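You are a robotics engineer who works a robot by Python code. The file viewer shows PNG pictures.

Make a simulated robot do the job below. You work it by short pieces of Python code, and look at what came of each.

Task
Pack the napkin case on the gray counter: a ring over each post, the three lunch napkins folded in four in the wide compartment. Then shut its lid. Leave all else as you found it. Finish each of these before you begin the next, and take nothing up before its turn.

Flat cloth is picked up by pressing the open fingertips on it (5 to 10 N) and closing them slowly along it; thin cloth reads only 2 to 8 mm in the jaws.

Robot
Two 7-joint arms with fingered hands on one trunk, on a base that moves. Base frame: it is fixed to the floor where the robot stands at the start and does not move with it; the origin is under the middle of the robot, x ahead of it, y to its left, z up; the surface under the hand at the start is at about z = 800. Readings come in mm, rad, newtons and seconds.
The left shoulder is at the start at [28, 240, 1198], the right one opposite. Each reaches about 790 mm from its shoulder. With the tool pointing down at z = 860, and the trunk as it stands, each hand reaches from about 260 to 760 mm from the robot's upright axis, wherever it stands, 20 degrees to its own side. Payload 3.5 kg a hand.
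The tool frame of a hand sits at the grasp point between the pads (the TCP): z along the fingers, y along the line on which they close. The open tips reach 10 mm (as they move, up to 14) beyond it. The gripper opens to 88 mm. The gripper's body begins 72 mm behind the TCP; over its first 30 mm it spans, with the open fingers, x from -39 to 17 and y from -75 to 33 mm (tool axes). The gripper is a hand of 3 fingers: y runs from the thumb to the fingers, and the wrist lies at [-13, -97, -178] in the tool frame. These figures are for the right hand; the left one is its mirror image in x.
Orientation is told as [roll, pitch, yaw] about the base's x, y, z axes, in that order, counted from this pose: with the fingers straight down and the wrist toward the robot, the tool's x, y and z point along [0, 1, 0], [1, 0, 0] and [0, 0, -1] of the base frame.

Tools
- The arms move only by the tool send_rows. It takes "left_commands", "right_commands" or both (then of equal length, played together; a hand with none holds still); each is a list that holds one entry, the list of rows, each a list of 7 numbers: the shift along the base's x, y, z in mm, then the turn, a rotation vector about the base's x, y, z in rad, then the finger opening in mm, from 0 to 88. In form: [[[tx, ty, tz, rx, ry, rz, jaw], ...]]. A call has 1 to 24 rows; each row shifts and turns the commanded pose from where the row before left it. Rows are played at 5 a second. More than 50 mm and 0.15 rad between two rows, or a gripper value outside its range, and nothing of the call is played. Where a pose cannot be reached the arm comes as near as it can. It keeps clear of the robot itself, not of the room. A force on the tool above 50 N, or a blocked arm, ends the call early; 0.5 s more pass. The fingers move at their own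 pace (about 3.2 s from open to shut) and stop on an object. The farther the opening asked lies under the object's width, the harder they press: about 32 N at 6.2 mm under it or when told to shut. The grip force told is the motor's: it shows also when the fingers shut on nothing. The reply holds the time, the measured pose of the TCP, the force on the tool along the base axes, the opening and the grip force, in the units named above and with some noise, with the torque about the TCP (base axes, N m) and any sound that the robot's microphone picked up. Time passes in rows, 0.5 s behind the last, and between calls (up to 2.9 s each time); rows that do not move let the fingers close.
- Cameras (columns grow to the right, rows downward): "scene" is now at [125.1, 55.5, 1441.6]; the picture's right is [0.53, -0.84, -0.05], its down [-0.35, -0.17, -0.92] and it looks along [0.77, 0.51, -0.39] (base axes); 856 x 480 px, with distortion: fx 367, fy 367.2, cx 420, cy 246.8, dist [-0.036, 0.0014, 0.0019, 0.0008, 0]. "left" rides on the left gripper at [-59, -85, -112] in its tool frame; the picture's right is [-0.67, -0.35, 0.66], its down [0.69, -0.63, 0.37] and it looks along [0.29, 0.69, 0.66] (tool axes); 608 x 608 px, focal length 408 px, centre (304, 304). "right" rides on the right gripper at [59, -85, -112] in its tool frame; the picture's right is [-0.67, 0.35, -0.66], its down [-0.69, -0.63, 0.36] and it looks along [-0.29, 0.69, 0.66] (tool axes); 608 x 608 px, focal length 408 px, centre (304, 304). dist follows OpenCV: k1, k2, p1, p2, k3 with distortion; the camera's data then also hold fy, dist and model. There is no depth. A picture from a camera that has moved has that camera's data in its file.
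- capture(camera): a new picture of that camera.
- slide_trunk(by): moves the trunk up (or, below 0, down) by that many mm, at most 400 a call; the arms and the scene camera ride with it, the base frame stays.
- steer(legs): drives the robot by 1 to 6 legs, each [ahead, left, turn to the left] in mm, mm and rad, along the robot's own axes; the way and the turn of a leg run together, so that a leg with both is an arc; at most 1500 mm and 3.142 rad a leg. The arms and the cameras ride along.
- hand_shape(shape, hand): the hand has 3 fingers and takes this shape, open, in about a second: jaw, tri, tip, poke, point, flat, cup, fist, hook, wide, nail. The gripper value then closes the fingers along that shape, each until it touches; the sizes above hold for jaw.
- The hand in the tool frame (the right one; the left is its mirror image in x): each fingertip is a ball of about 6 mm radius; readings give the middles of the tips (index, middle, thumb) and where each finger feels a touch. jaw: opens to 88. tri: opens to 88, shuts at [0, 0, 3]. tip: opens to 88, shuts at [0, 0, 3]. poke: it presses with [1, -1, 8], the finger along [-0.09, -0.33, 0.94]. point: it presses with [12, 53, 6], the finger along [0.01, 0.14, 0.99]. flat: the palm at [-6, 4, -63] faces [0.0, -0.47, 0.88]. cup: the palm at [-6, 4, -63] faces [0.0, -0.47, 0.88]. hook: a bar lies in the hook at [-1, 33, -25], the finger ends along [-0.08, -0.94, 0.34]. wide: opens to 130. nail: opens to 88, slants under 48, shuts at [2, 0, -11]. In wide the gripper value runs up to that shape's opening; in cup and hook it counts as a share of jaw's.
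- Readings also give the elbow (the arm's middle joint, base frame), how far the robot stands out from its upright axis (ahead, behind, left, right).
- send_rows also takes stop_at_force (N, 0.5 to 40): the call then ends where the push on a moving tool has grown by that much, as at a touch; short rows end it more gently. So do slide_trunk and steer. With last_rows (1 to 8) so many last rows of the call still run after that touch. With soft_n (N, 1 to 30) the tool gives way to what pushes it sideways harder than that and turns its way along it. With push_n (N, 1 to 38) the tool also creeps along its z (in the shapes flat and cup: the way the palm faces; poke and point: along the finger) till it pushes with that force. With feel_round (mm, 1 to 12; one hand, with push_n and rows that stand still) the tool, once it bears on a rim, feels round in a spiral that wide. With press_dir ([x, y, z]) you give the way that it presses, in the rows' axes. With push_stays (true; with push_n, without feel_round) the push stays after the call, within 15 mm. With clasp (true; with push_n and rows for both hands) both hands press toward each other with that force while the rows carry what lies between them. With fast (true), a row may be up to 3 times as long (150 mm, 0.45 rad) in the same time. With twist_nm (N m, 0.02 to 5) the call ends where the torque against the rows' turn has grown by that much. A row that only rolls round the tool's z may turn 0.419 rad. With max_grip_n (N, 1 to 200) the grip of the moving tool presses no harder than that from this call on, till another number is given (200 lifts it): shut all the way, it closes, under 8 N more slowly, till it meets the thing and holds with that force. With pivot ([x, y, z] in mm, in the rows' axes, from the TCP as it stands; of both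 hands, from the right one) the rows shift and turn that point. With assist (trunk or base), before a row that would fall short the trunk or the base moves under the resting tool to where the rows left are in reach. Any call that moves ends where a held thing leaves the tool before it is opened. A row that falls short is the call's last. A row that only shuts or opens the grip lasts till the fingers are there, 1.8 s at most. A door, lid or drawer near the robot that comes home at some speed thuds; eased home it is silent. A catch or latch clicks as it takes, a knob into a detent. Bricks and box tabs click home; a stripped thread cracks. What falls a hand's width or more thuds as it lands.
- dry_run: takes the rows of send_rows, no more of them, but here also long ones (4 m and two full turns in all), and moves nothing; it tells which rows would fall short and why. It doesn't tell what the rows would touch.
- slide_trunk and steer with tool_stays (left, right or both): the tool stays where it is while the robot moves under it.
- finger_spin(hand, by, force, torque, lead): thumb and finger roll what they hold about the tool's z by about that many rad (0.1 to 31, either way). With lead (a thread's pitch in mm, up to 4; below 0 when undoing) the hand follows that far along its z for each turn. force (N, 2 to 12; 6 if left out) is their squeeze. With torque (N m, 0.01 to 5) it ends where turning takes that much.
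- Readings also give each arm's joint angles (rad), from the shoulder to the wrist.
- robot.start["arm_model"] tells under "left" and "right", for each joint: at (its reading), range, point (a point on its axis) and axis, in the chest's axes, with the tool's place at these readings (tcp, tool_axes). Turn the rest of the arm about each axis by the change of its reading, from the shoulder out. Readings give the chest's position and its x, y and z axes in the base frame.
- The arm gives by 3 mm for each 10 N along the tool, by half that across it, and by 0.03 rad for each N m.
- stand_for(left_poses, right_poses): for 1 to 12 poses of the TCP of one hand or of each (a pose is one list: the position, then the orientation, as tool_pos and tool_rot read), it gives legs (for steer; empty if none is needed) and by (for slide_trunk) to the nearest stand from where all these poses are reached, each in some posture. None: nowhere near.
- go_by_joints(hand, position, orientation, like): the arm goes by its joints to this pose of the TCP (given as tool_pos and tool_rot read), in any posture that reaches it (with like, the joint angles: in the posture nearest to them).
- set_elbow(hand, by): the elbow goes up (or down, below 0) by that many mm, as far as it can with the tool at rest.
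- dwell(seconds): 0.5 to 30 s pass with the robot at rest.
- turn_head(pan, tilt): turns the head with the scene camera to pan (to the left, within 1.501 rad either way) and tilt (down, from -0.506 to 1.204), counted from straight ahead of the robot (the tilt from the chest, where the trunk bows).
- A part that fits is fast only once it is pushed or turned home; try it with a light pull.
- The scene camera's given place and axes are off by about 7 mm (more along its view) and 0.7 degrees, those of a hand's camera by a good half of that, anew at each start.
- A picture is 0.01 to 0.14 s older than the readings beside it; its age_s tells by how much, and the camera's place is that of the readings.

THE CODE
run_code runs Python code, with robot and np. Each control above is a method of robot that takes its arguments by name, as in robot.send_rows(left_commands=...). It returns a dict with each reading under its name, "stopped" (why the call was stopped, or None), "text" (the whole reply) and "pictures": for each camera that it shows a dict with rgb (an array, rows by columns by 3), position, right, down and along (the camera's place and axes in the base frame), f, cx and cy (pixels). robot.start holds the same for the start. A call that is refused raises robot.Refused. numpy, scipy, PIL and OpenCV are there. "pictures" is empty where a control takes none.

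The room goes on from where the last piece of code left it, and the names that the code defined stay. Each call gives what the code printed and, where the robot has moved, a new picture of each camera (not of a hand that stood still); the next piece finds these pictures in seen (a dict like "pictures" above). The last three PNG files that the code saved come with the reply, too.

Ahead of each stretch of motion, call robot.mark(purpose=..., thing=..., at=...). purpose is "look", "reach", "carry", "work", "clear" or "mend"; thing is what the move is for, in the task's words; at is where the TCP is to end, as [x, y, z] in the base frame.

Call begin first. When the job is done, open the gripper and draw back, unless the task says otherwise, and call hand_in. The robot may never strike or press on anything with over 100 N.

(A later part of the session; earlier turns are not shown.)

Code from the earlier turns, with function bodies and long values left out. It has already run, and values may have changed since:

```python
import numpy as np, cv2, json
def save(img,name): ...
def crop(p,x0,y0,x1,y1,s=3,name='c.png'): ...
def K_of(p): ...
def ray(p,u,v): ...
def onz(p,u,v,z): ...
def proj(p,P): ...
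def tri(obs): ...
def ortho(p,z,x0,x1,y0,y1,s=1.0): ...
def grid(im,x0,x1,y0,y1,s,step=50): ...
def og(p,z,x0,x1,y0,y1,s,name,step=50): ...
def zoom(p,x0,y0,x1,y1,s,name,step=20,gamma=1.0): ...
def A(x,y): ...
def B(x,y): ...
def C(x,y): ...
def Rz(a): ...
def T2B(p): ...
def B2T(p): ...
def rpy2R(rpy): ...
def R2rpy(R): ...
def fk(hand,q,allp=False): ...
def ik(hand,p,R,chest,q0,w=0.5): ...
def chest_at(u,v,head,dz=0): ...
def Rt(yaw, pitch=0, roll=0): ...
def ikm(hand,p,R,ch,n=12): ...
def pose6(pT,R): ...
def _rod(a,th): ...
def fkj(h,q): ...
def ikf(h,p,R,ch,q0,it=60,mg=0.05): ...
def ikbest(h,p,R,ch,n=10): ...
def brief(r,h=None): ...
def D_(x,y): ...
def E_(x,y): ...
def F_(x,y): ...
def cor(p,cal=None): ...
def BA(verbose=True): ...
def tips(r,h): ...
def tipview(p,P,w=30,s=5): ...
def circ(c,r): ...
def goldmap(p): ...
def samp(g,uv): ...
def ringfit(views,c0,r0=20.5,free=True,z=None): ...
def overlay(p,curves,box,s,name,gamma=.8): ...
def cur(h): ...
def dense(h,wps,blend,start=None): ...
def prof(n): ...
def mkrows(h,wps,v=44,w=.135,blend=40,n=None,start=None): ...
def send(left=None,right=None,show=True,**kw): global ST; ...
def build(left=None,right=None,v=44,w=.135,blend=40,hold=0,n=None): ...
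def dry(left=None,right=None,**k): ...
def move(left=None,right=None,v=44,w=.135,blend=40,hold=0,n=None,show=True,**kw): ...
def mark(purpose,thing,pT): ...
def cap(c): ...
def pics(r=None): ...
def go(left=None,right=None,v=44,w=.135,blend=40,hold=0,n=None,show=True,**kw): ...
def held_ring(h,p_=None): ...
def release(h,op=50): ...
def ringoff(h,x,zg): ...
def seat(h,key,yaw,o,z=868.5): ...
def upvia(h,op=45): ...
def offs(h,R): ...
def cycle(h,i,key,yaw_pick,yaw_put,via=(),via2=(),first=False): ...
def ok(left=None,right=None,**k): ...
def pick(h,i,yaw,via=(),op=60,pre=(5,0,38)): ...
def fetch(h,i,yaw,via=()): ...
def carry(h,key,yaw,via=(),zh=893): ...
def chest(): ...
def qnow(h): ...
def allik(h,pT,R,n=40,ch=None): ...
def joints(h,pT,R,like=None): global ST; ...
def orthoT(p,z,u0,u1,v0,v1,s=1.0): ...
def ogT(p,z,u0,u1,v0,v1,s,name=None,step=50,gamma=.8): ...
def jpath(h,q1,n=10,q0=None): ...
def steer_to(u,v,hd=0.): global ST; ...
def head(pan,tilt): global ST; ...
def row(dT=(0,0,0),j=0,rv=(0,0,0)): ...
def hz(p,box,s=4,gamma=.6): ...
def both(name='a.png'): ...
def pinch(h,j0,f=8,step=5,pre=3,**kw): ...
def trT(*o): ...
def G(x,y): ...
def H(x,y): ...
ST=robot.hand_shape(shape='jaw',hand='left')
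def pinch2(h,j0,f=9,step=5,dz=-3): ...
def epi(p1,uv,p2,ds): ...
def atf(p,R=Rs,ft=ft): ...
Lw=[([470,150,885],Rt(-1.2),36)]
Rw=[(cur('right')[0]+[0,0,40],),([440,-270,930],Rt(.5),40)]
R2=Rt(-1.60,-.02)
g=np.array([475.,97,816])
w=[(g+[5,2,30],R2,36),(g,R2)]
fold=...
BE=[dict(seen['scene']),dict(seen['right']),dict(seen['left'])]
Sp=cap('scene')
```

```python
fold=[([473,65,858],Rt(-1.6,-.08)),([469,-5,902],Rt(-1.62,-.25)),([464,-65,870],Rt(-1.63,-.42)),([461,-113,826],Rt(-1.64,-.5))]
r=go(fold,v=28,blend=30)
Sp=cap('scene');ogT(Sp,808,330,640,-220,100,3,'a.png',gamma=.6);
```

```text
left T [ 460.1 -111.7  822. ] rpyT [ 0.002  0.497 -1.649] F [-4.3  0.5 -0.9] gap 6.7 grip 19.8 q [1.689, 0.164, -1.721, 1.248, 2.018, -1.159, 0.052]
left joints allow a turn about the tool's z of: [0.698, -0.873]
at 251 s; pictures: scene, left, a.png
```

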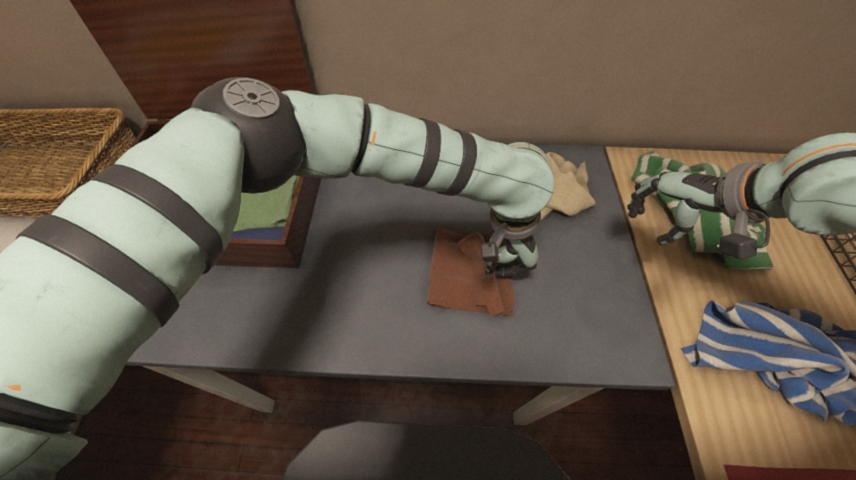

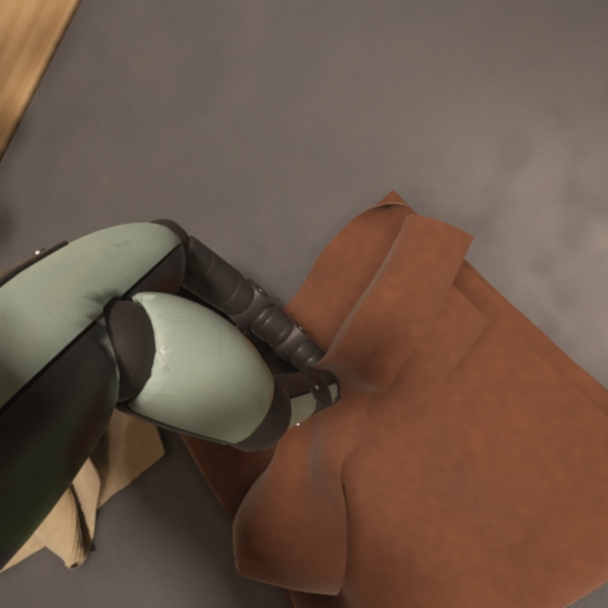

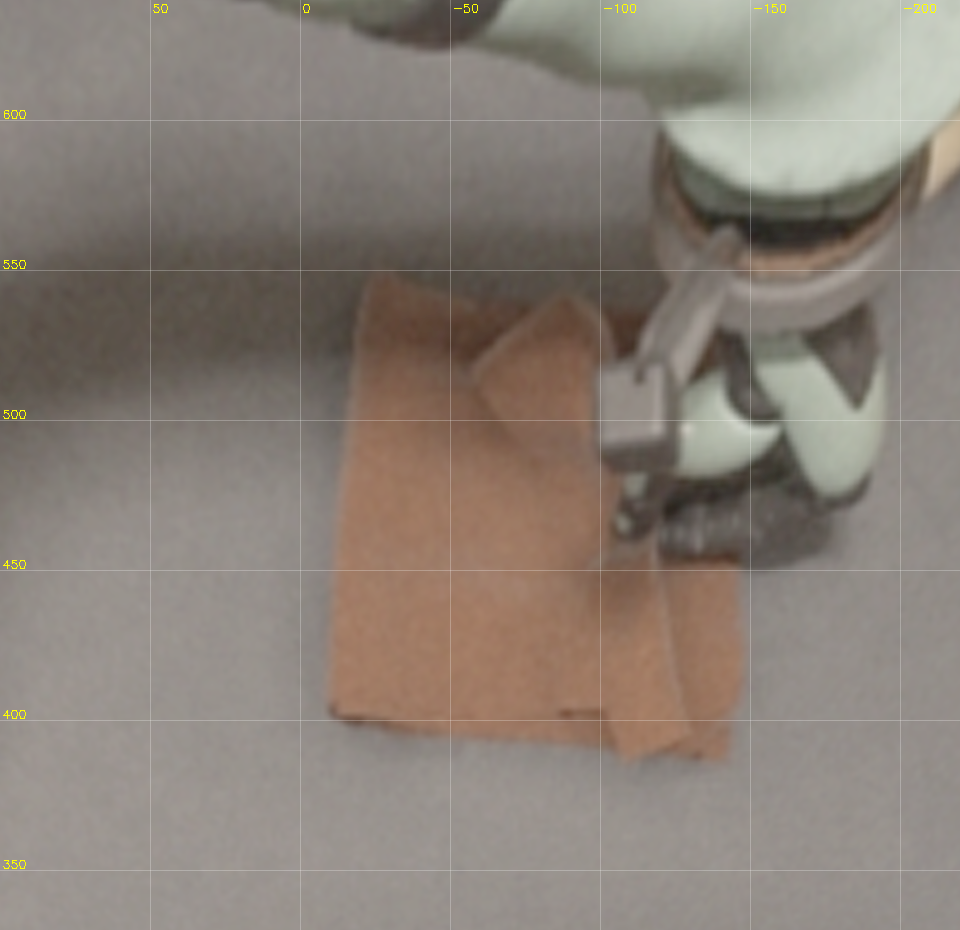

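```python
mark('clear','brown napkin',[463,-90,880])
rv=np.array([-.0,0,0])
r=send(left=[row(j=14),row((0,0,2),26)],show=False)
r=go([(cur('left')[0]+[0,0,25],None,34),([465,-70,885],Rt(-1.62,-.15))],v=26)
Sp=cap('scene');ogT(Sp,808,330,640,-220,100,3,'a.png',gamma=.6);
```

```text
left T [464.6 -69.6 885.8] rpyT [ 0.002  0.152 -1.618] F [-3.  -3.6 -1.8] gap 31.4 grip 0.2 q [1.634, 0.579, -1.585, 1.658, 1.93, -0.897, -0.045]
left joints allow a turn about the tool's z of: [1.571, -2.094]
at 254 s; pictures: scene, left, a.png
```

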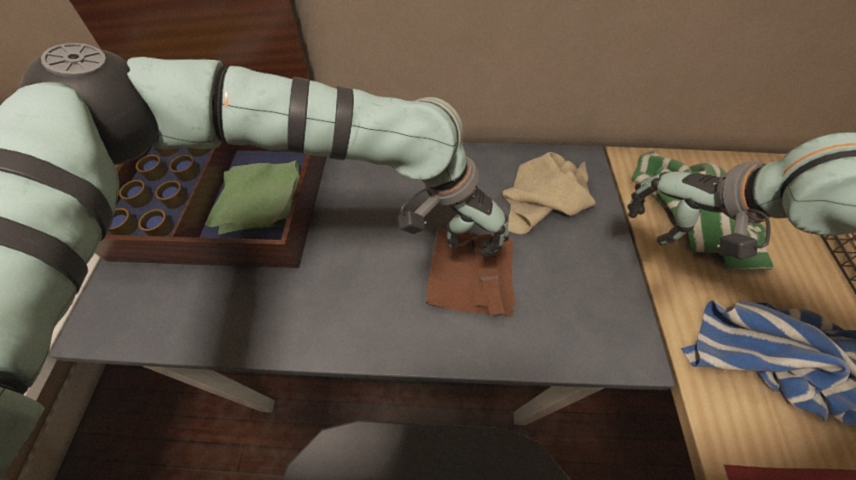

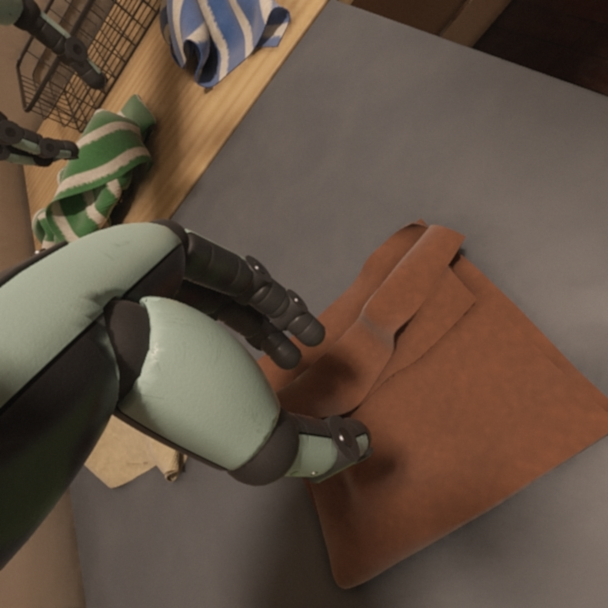

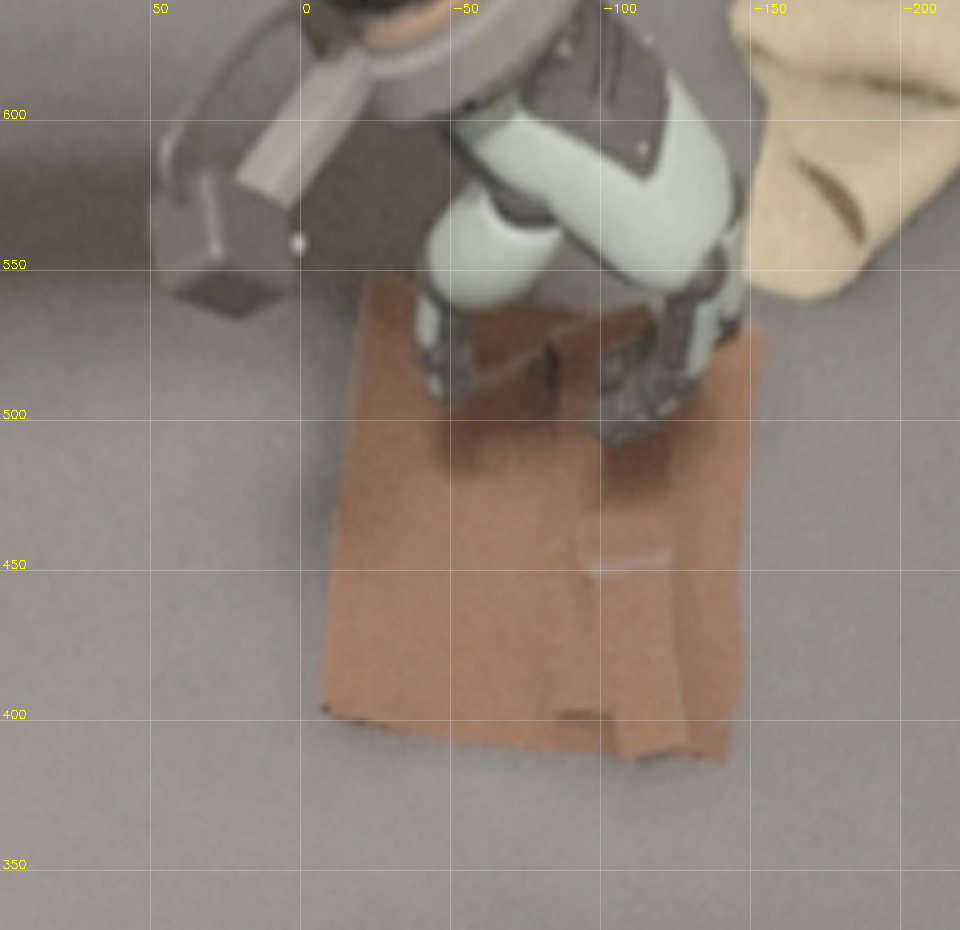

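```python
Lp=cap('left')
print('crease',[B2T(onz(cor(Lp),u,v,805)).round(1) for u,v in ((345,588),(480,513),(600,437))])
R3_=Rt(-1.667,0);g=np.array([472.,-27,817])
w=[(g+[0,-4,28],R3_,26),(g,R3_)]
mark('reach','brown napkin',g)
r=go(w,v=26,blend=15);print(B2T(tips(r,'left').T).T.round(1))
save(hz(cap('left'),(240,270,480,510),3.5),'a.png')
```

```text
crease [array([548.7, -22.6, 805. ]), array([469.7, -13. , 805. ]), array([412.2,  -8.7, 805. ])]
left T [471.8 -26.5 816.2] rpyT [-0.007  0.    -1.667] F [-1.6 -0.6  0.1] gap 25.5 grip 0.0 q [1.34, 0.674, -1.497, 1.613, 1.934, -0.791, -0.442]
left joints allow a turn about the tool's z of: [3.84, -0.175]
[[464.9 -45.1 812.1]
 [478.4 -46.3 811.7]
 [473.5  -7.  814. ]]
at 256 s; pictures: scene, left, a.png
```

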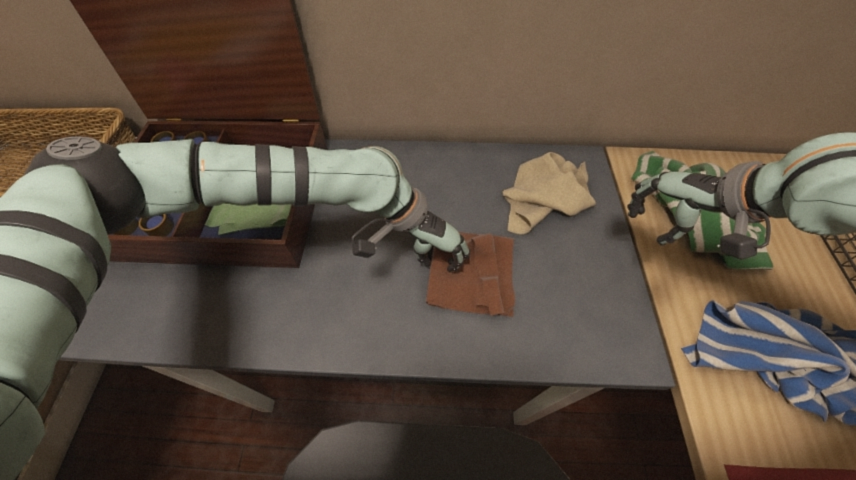

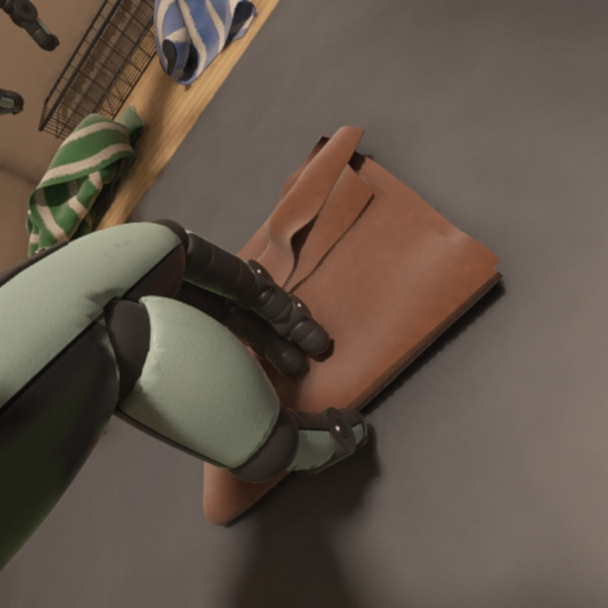

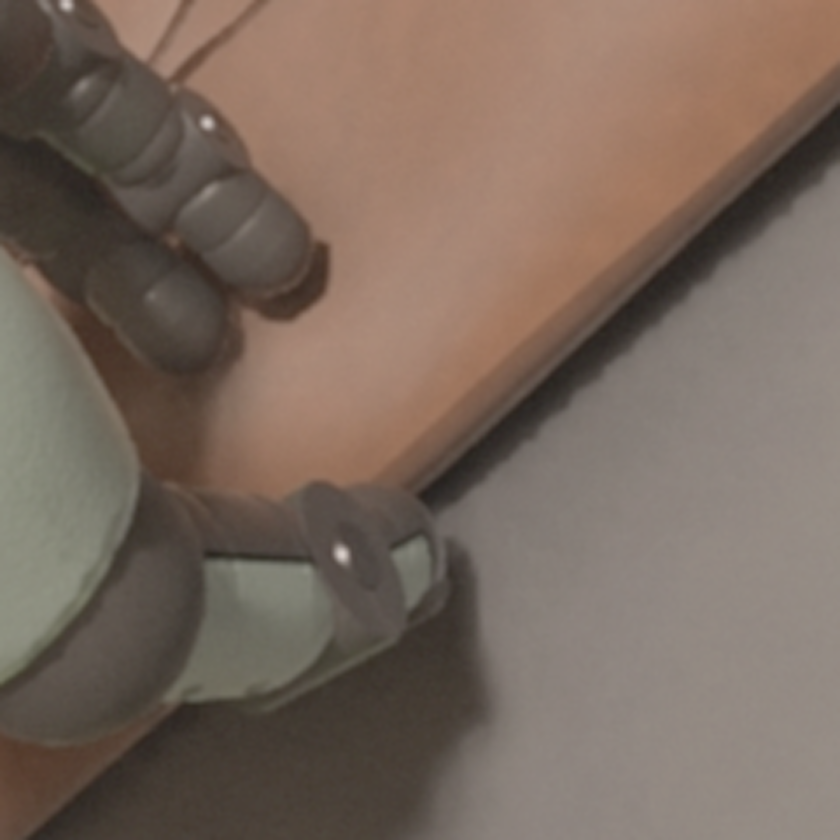

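```python
mark('work','brown napkin',[472,-27,810])
r=pinch2('left',26,f=7,dz=-4)
a=hz(cap('left'),(240,270,480,510),3)
p0=cur('left')[0]
r=go([(p0+[0,-12,45],)],v=22)
save(np.hstack([a,hz(cap('left'),(240,270,480,510),3)]),'a.png')
```

```text
left T [471.7 -27.2 810.6] rpyT [-0.005 -0.003 -1.667] F [-2.1  0.8  6.8] gap 27.8 grip 0.0 q [1.326, 0.665, -1.496, 1.6, 1.927, -0.784, -0.456]
left joints allow a turn about the tool's z of: [3.84, -0.175]
[[-4.7, 19.1, 3.1], [8.9, 19.3, 2.8], [-0.2, -19.6, 2.2]]
left T [471.5 -27.6 809.9] rpyT [-0.005  0.    -1.667] F [-2.8  0.8  6.6] gap 8.9 grip 19.4 q [1.326, 0.661, -1.496, 1.597, 1.929, -0.787, -0.454]
left joints allow a turn about the tool's z of: [3.84, -0.175]
[[-4.9, 8.9, 2.0], [9.0, 8.1, 2.1], [-0.9, -2.7, 0.0]]
left T [471.5 -39.  851.2] rpyT [-0.005  0.002 -1.667] F [-2.2  0.2 -1. ] gap 5.5 grip 20.0 q [1.41, 0.681, -1.478, 1.656, 1.953, -0.829, -0.356]
left joints allow a turn about the tool's z of: [3.84, -0.175]
at 261 s; pictures: scene, left, a.png
```

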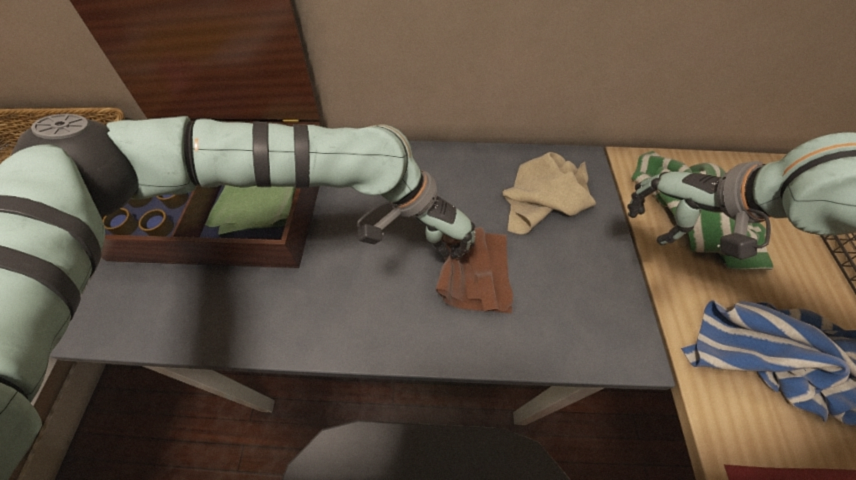

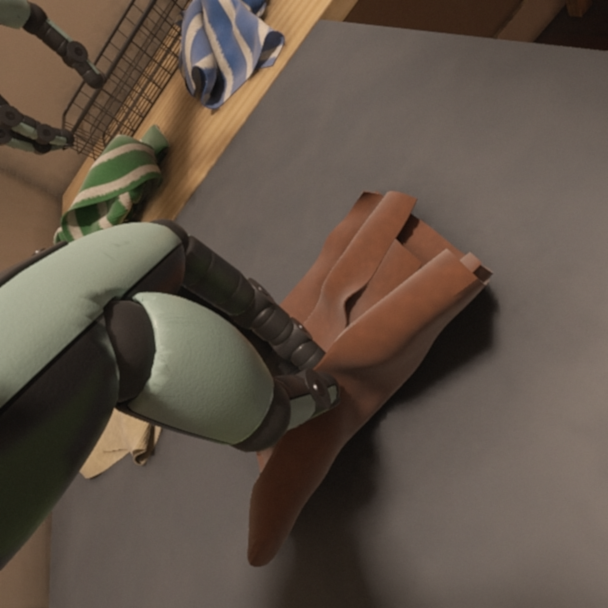

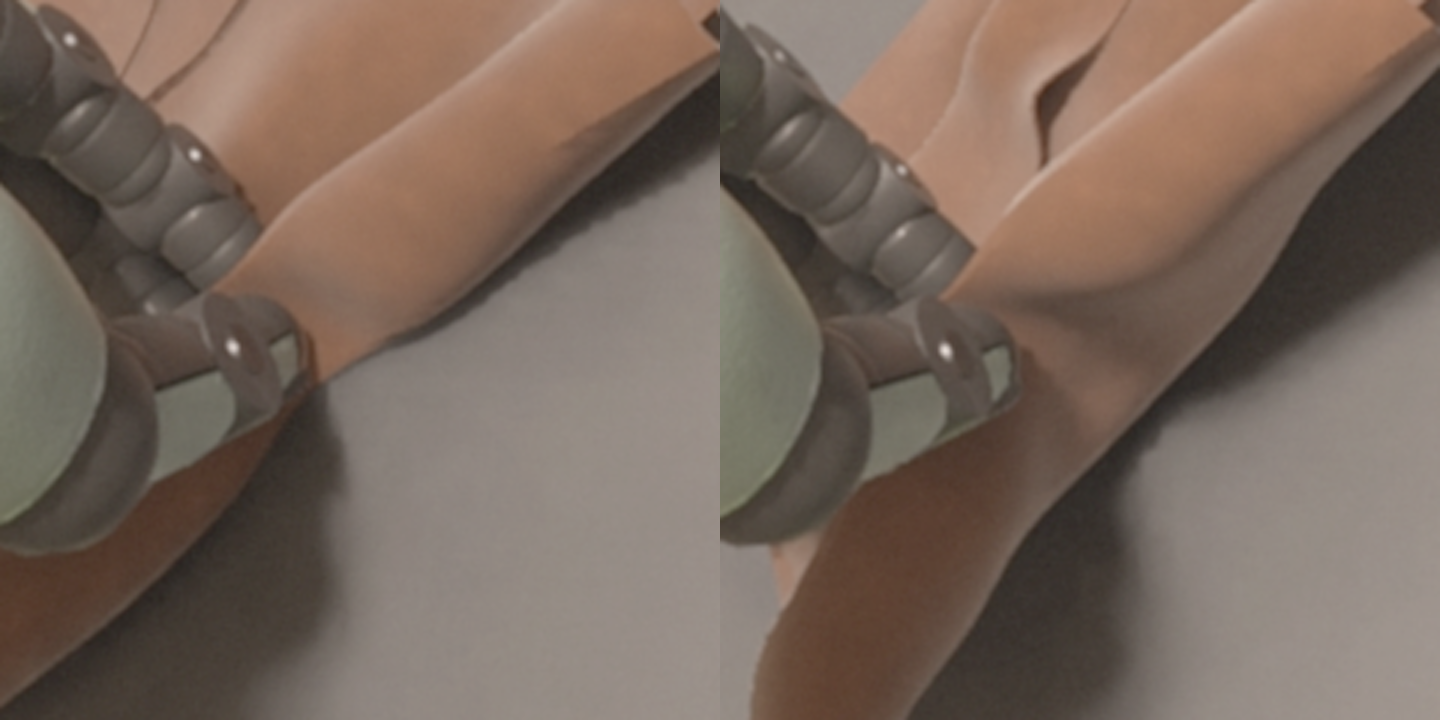

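```python
Lw=[([468,-70,915],Rt(-1.65)),([455,-50,972],Rt(-1.55)),([420,130,975],Rt(-.85)),([412,300,972],Rt(-.05)),([425,311,962],Rt(0))]
Lw2=[([455,311,930],Rt(0,-.2)),([520,311,905],Rt(0,-.5)),([570,311,895],Rt(0,-.6)),([625,311,845],Rt(0,-.5))]
print(ok(Lw,blend=50),ok(Lw+Lw2,blend=50))
Lw3=[([468,-70,915],Rt(-1.65)),([455,-50,972],Rt(-1.55)),([420,130,975],Rt(-.85,-.15)),([412,300,972],Rt(-.05,-.3)),([425,311,962],Rt(0,-.3))]
print(ok(Lw3,blend=50),ok(Lw3+Lw2[1:],blend=50))
```

```text
OK OK
OK OK
at 261 s; pictures: scene
```

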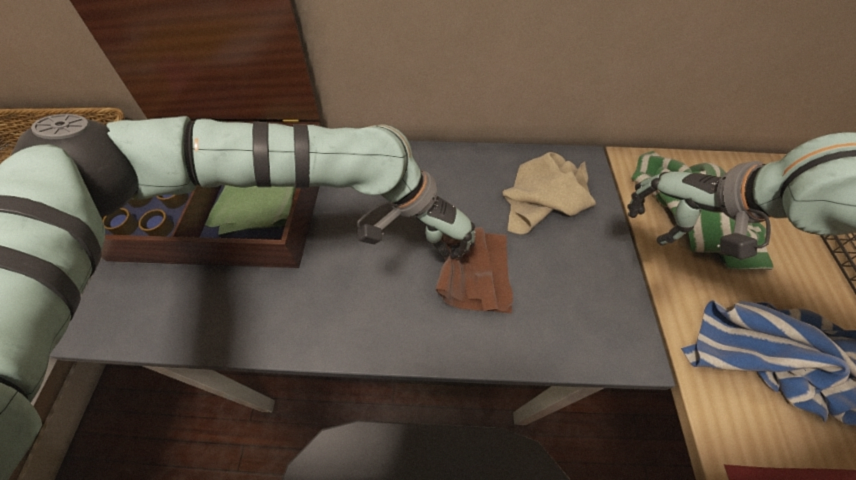

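```python
mark('carry','brown napkin',[625,311,840])
r=go(Lw[:2],v=32,blend=40)
Sp=cap('scene');Rp=cap('right');save(hz(Sp,(390,150,540,330),5.5,.55),'a.png');save(hz(Rp,(0,0,300,250),3,.6),'b.png')
```

```text
left T [455.5 -50.3 972.3] rpyT [-0.002 -0.002 -1.553] F [-3.9  2.8 -2. ] gap 5.2 grip 20.0 q [1.679, 0.803, -1.459, 1.871, 1.995, -0.864, 0.01]
left joints allow a turn about the tool's z of: [1.396, -2.269]
at 263 s; pictures: scene, left, a.png, b.png
```

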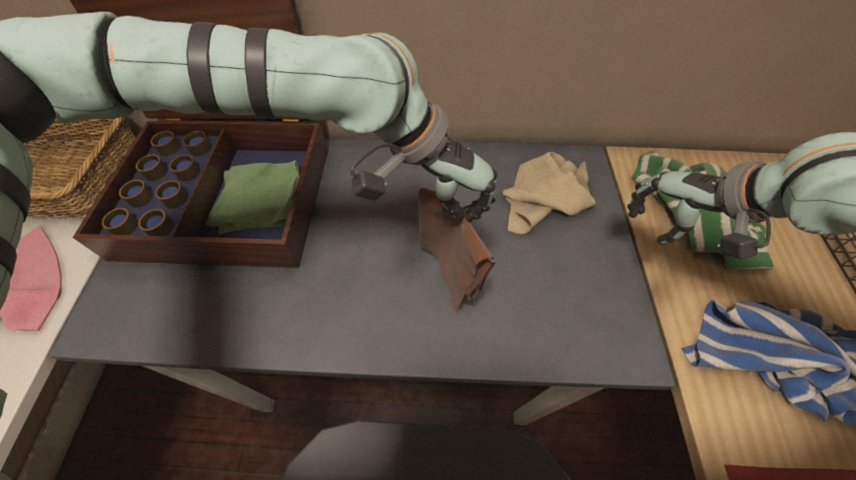

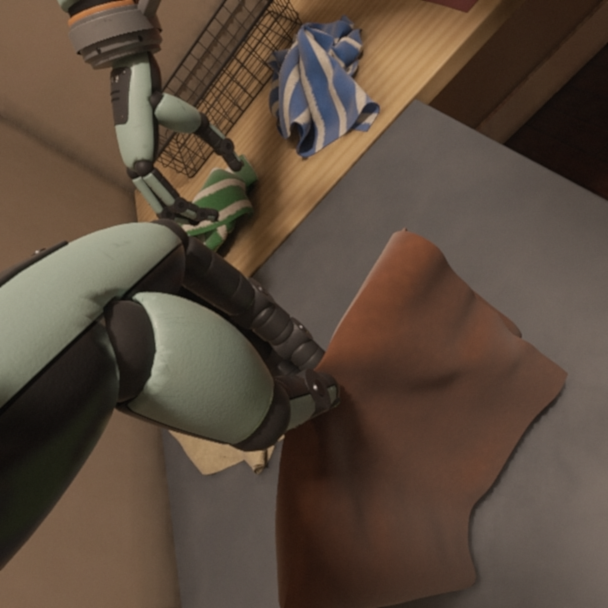

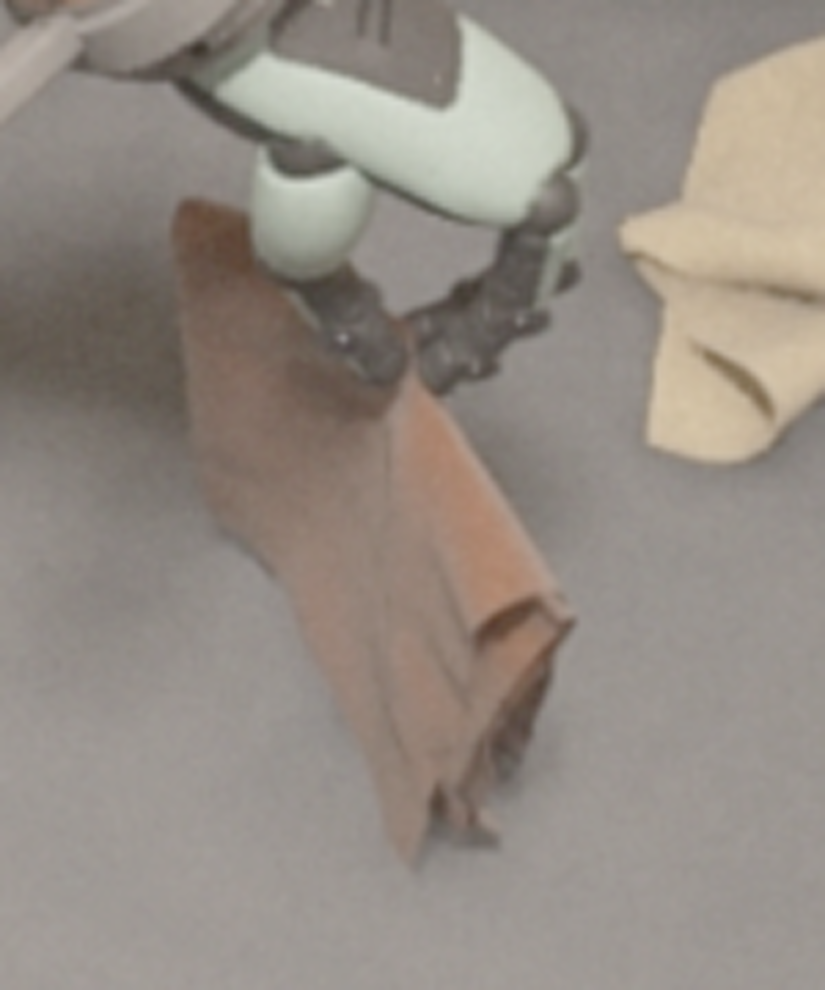

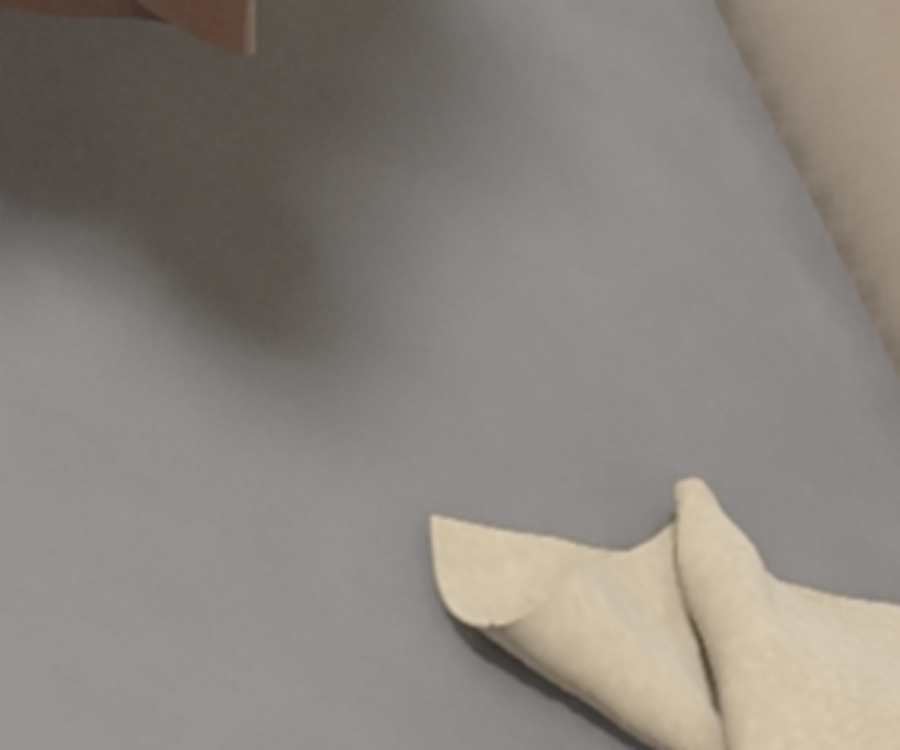

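```python
def campose(h,pT,R):
    c=np.array([-59 if h=='left' else 59,-85,-112.]);p0=cap(h);Rc=rpy2R(ST[h+'_tool_rot'])
    q=dict(p0);q['position']=T2B(pT)+R@c
    for k in('right','down','along'): q[k]=R@Rc.T@p0[k]
    return q
for yaw,pit in ((1.0,0),(1.3,0),(1.3,.3),(1.0,.3)):
    q=campose('right',[485,-300,930],Rt(yaw,pit));print(yaw,pit,proj(q,[T2B(x) for x in ([390,-60,830],[520,-60,830],[455,-60,950])]).round(0).tolist(),ok(right=[([485,-300,930],Rt(yaw,pit))]))
```

```text
1.0 0 [[57.0, 31.0], [232.0, 132.0], [248.0, -70.0]] OK
1.3 0 [[171.0, 80.0], [297.0, 186.0], [341.0, 20.0]] OK
1.3 0.3 [[112.0, 144.0], [237.0, 243.0], [276.0, 94.0]] OK
1.0 0.3 [[-2.0, 91.0], [173.0, 192.0], [196.0, 16.0]] OK
at 266 s; pictures: scene
```

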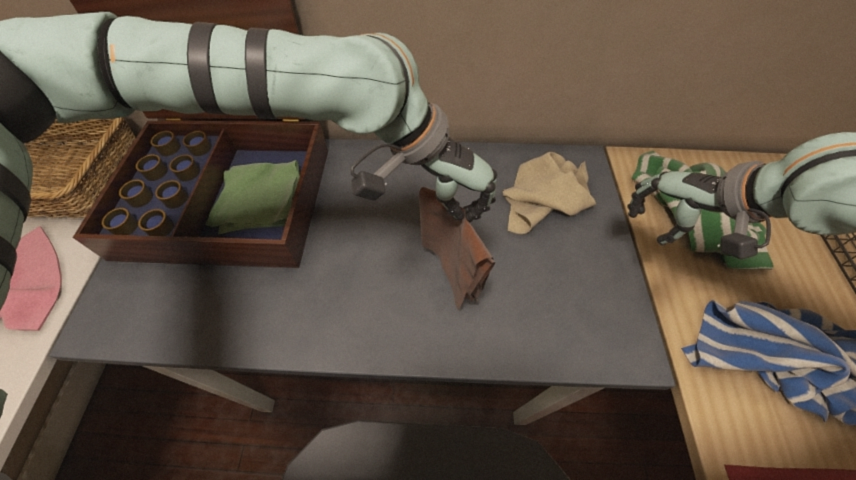

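```python
mark('look','brown napkin',[490,-290,925])
r=go(right=[([490,-290,925],Rt(1.25,.3))])
Rp=cap('right');save(hz(Rp,(40,20,360,320),3.3,.6),'b.png');BE.append(dict(Rp))
```

```text
right T [ 490.  -289.9  925.5] rpyT [-0.005 -0.3    1.248] F [ 0.4 -0.3  0.2] gap 38.5 grip 0.0 q [0.895, 1.546, -1.059, 1.838, 2.742, -0.799, -1.147]
right joints allow a turn about the tool's z of: [0.524, -3.84]
at 268 s; pictures: scene, right, b.png
```

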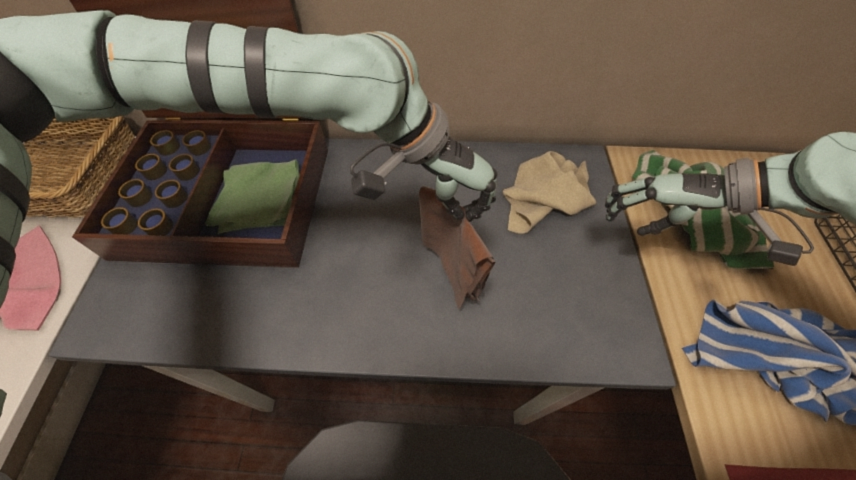

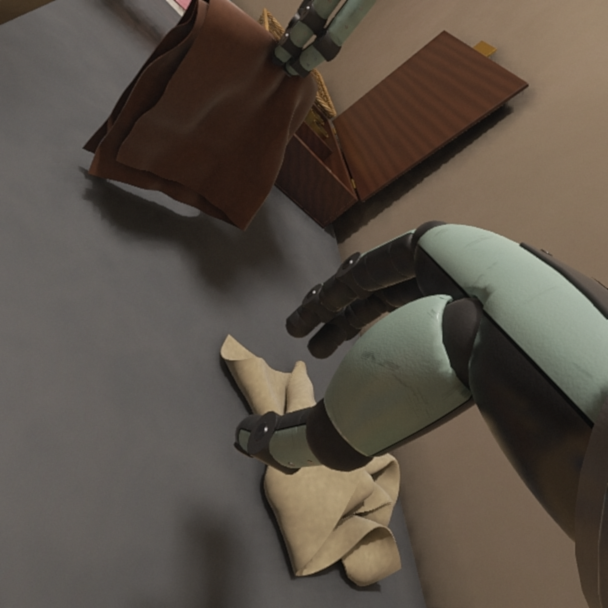

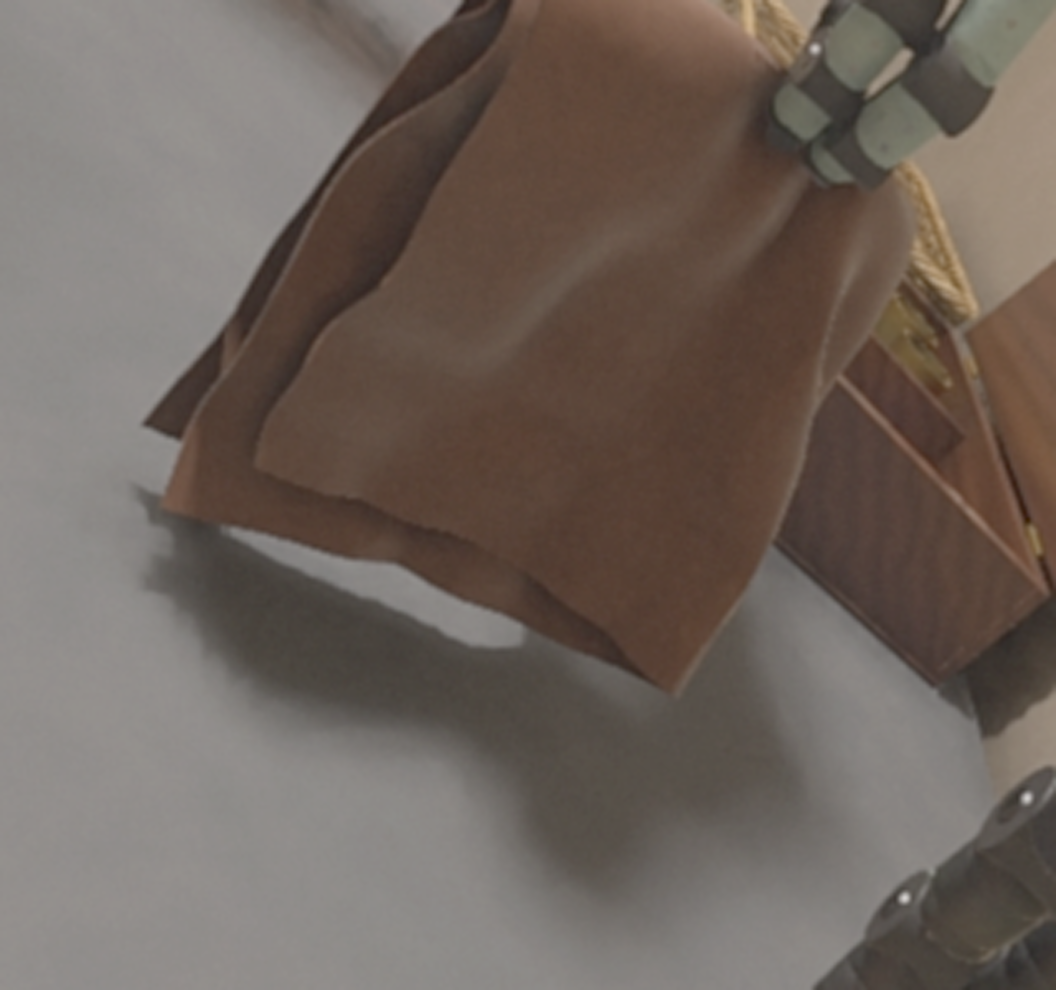

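```python
mark('carry','brown napkin',[620,311,835])
Lw=[([420,130,975],Rt(-.85,-.1)),([408,295,972],Rt(-.05,-.2)),([440,311,945],Rt(0,-.25)),([490,311,915],Rt(0,-.42)),([535,311,903],Rt(0,-.55))]
print(ok(Lw+[([570,311,890],Rt(0,-.55)),([622,311,836],Rt(0,-.45))],blend=40))
r=go(Lw,v=32,w=.12,blend=40)
Sp=cap('scene');save(hz(Sp,(170,130,340,300),6,.5),'a.png')
```

```text
OK
left T [534.7 311.4 903.3] rpyT [-0.     0.551  0.005] F [-1.2  0.7 -1.2] gap 4.8 grip 19.7 q [1.639, 1.286, -1.791, 1.588, 2.079, -1.241, 0.934]
left joints allow a turn about the tool's z of: [1.396, -1.745]
at 273 s; pictures: scene, left, a.png
```

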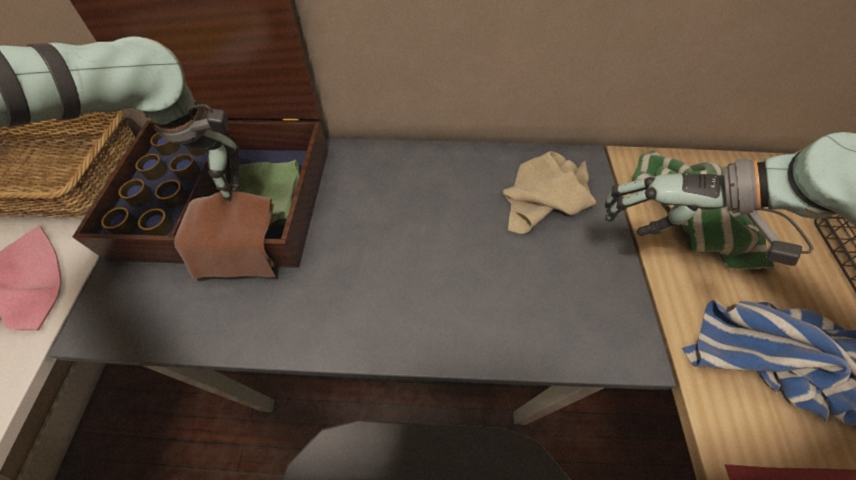

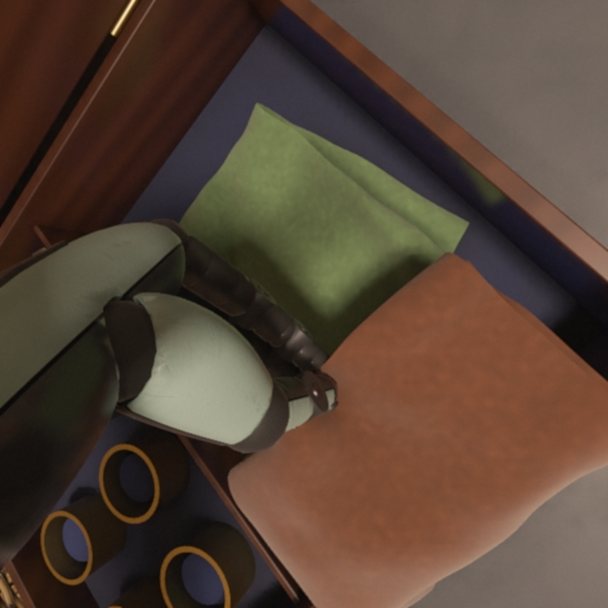

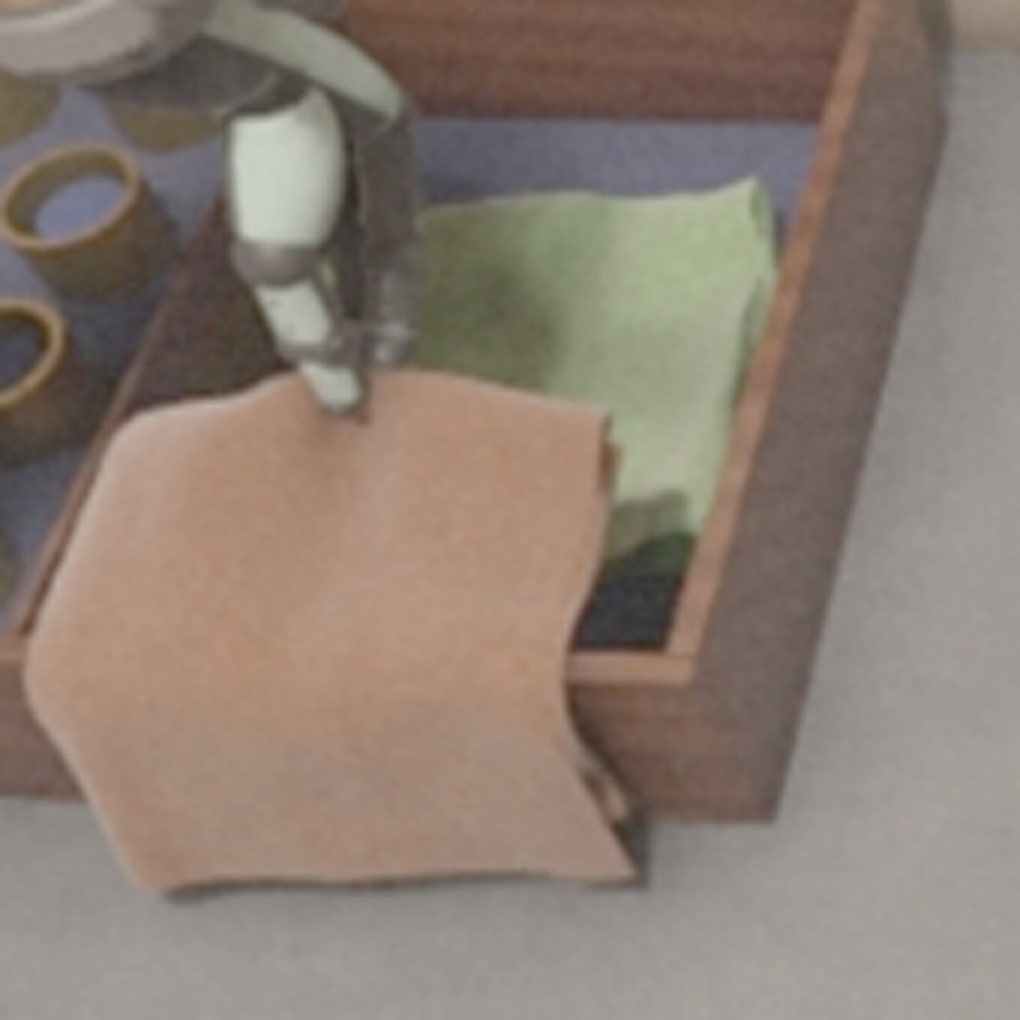

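```python
w=[([580,297,886],Rt(0,-.52)),([605,297,860],Rt(0,-.48)),([624,298,838],Rt(0,-.45))]
r=go(w,v=18,w=.1,blend=20)
Sp=cap('scene');save(hz(Sp,(170,130,340,300),6,.5),'a.png')
```

```text
left T [623.7 297.7 837.8] rpyT [0.002 0.455 0.   ] F [-3.3  0.4 -1.3] gap 4.8 grip 19.8 q [1.478, 0.974, -1.705, 1.112, 2.037, -1.114, 0.733]
left joints allow a turn about the tool's z of: [0.873, -1.396]
at 275 s; pictures: scene, left, a.png
```

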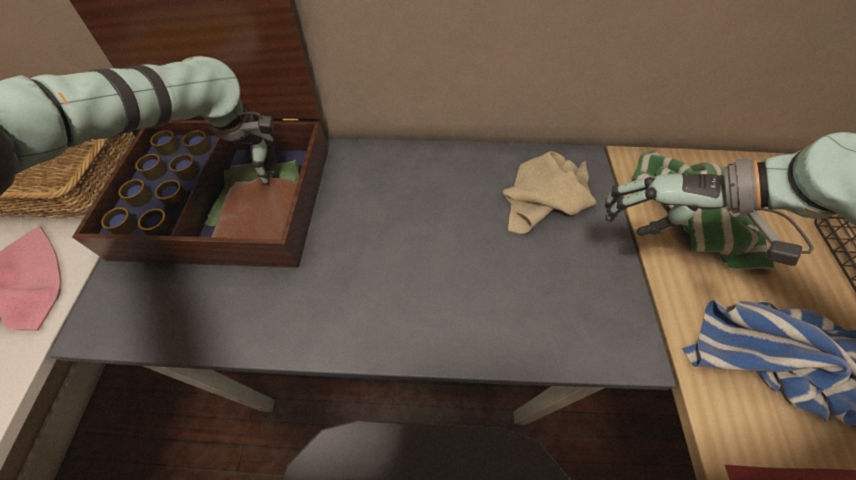

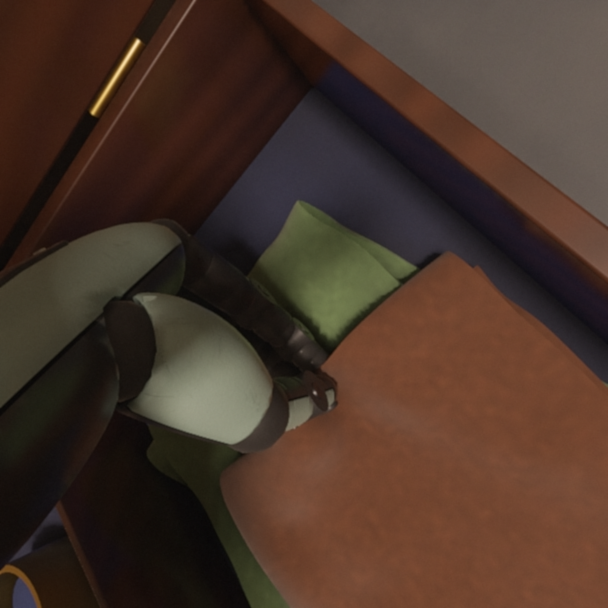

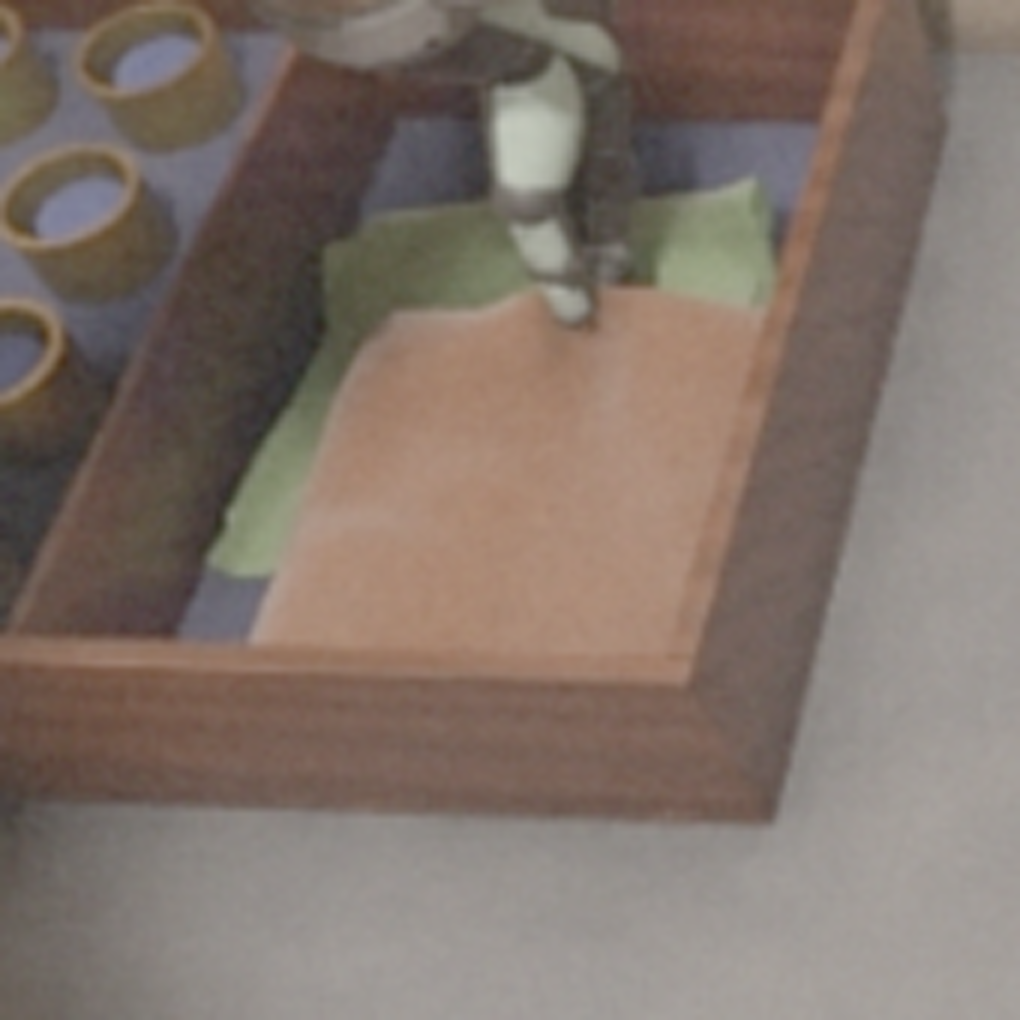

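```python
r=go([([635,304,834],Rt(0,-.42))],v=10,show=False)
mark('clear','brown napkin',[500,320,935])
r=send(left=[row(j=14),row((0,0,1),22)],show=False)
r=go([(cur('left')[0]+[2,0,35],Rt(0,-.35),22),([590,315,925],Rt(-.05,-.1)),([490,315,935],Rt(-.15),36)],v=36)
Lp=cap('left');Sp=cap('scene')
a=ogT(Sp,816,450,750,190,430,3,None,gamma=.55);b=ogT(Lp,816,450,750,190,430,3,None,gamma=.55)
save(np.hstack([a,b]),'a.png')
```

```text
left T [490.7 314.7 935.5] rpyT [-0.     0.002 -0.15 ] F [-3.   1.3 -1. ] gap 35.9 grip 0.1 q [1.518, 1.719, -1.716, 2.196, 1.168, -0.763, 1.218]
left joints allow a turn about the tool's z of: [0.175, -1.396]
at 279 s; pictures: scene, left, a.png
```

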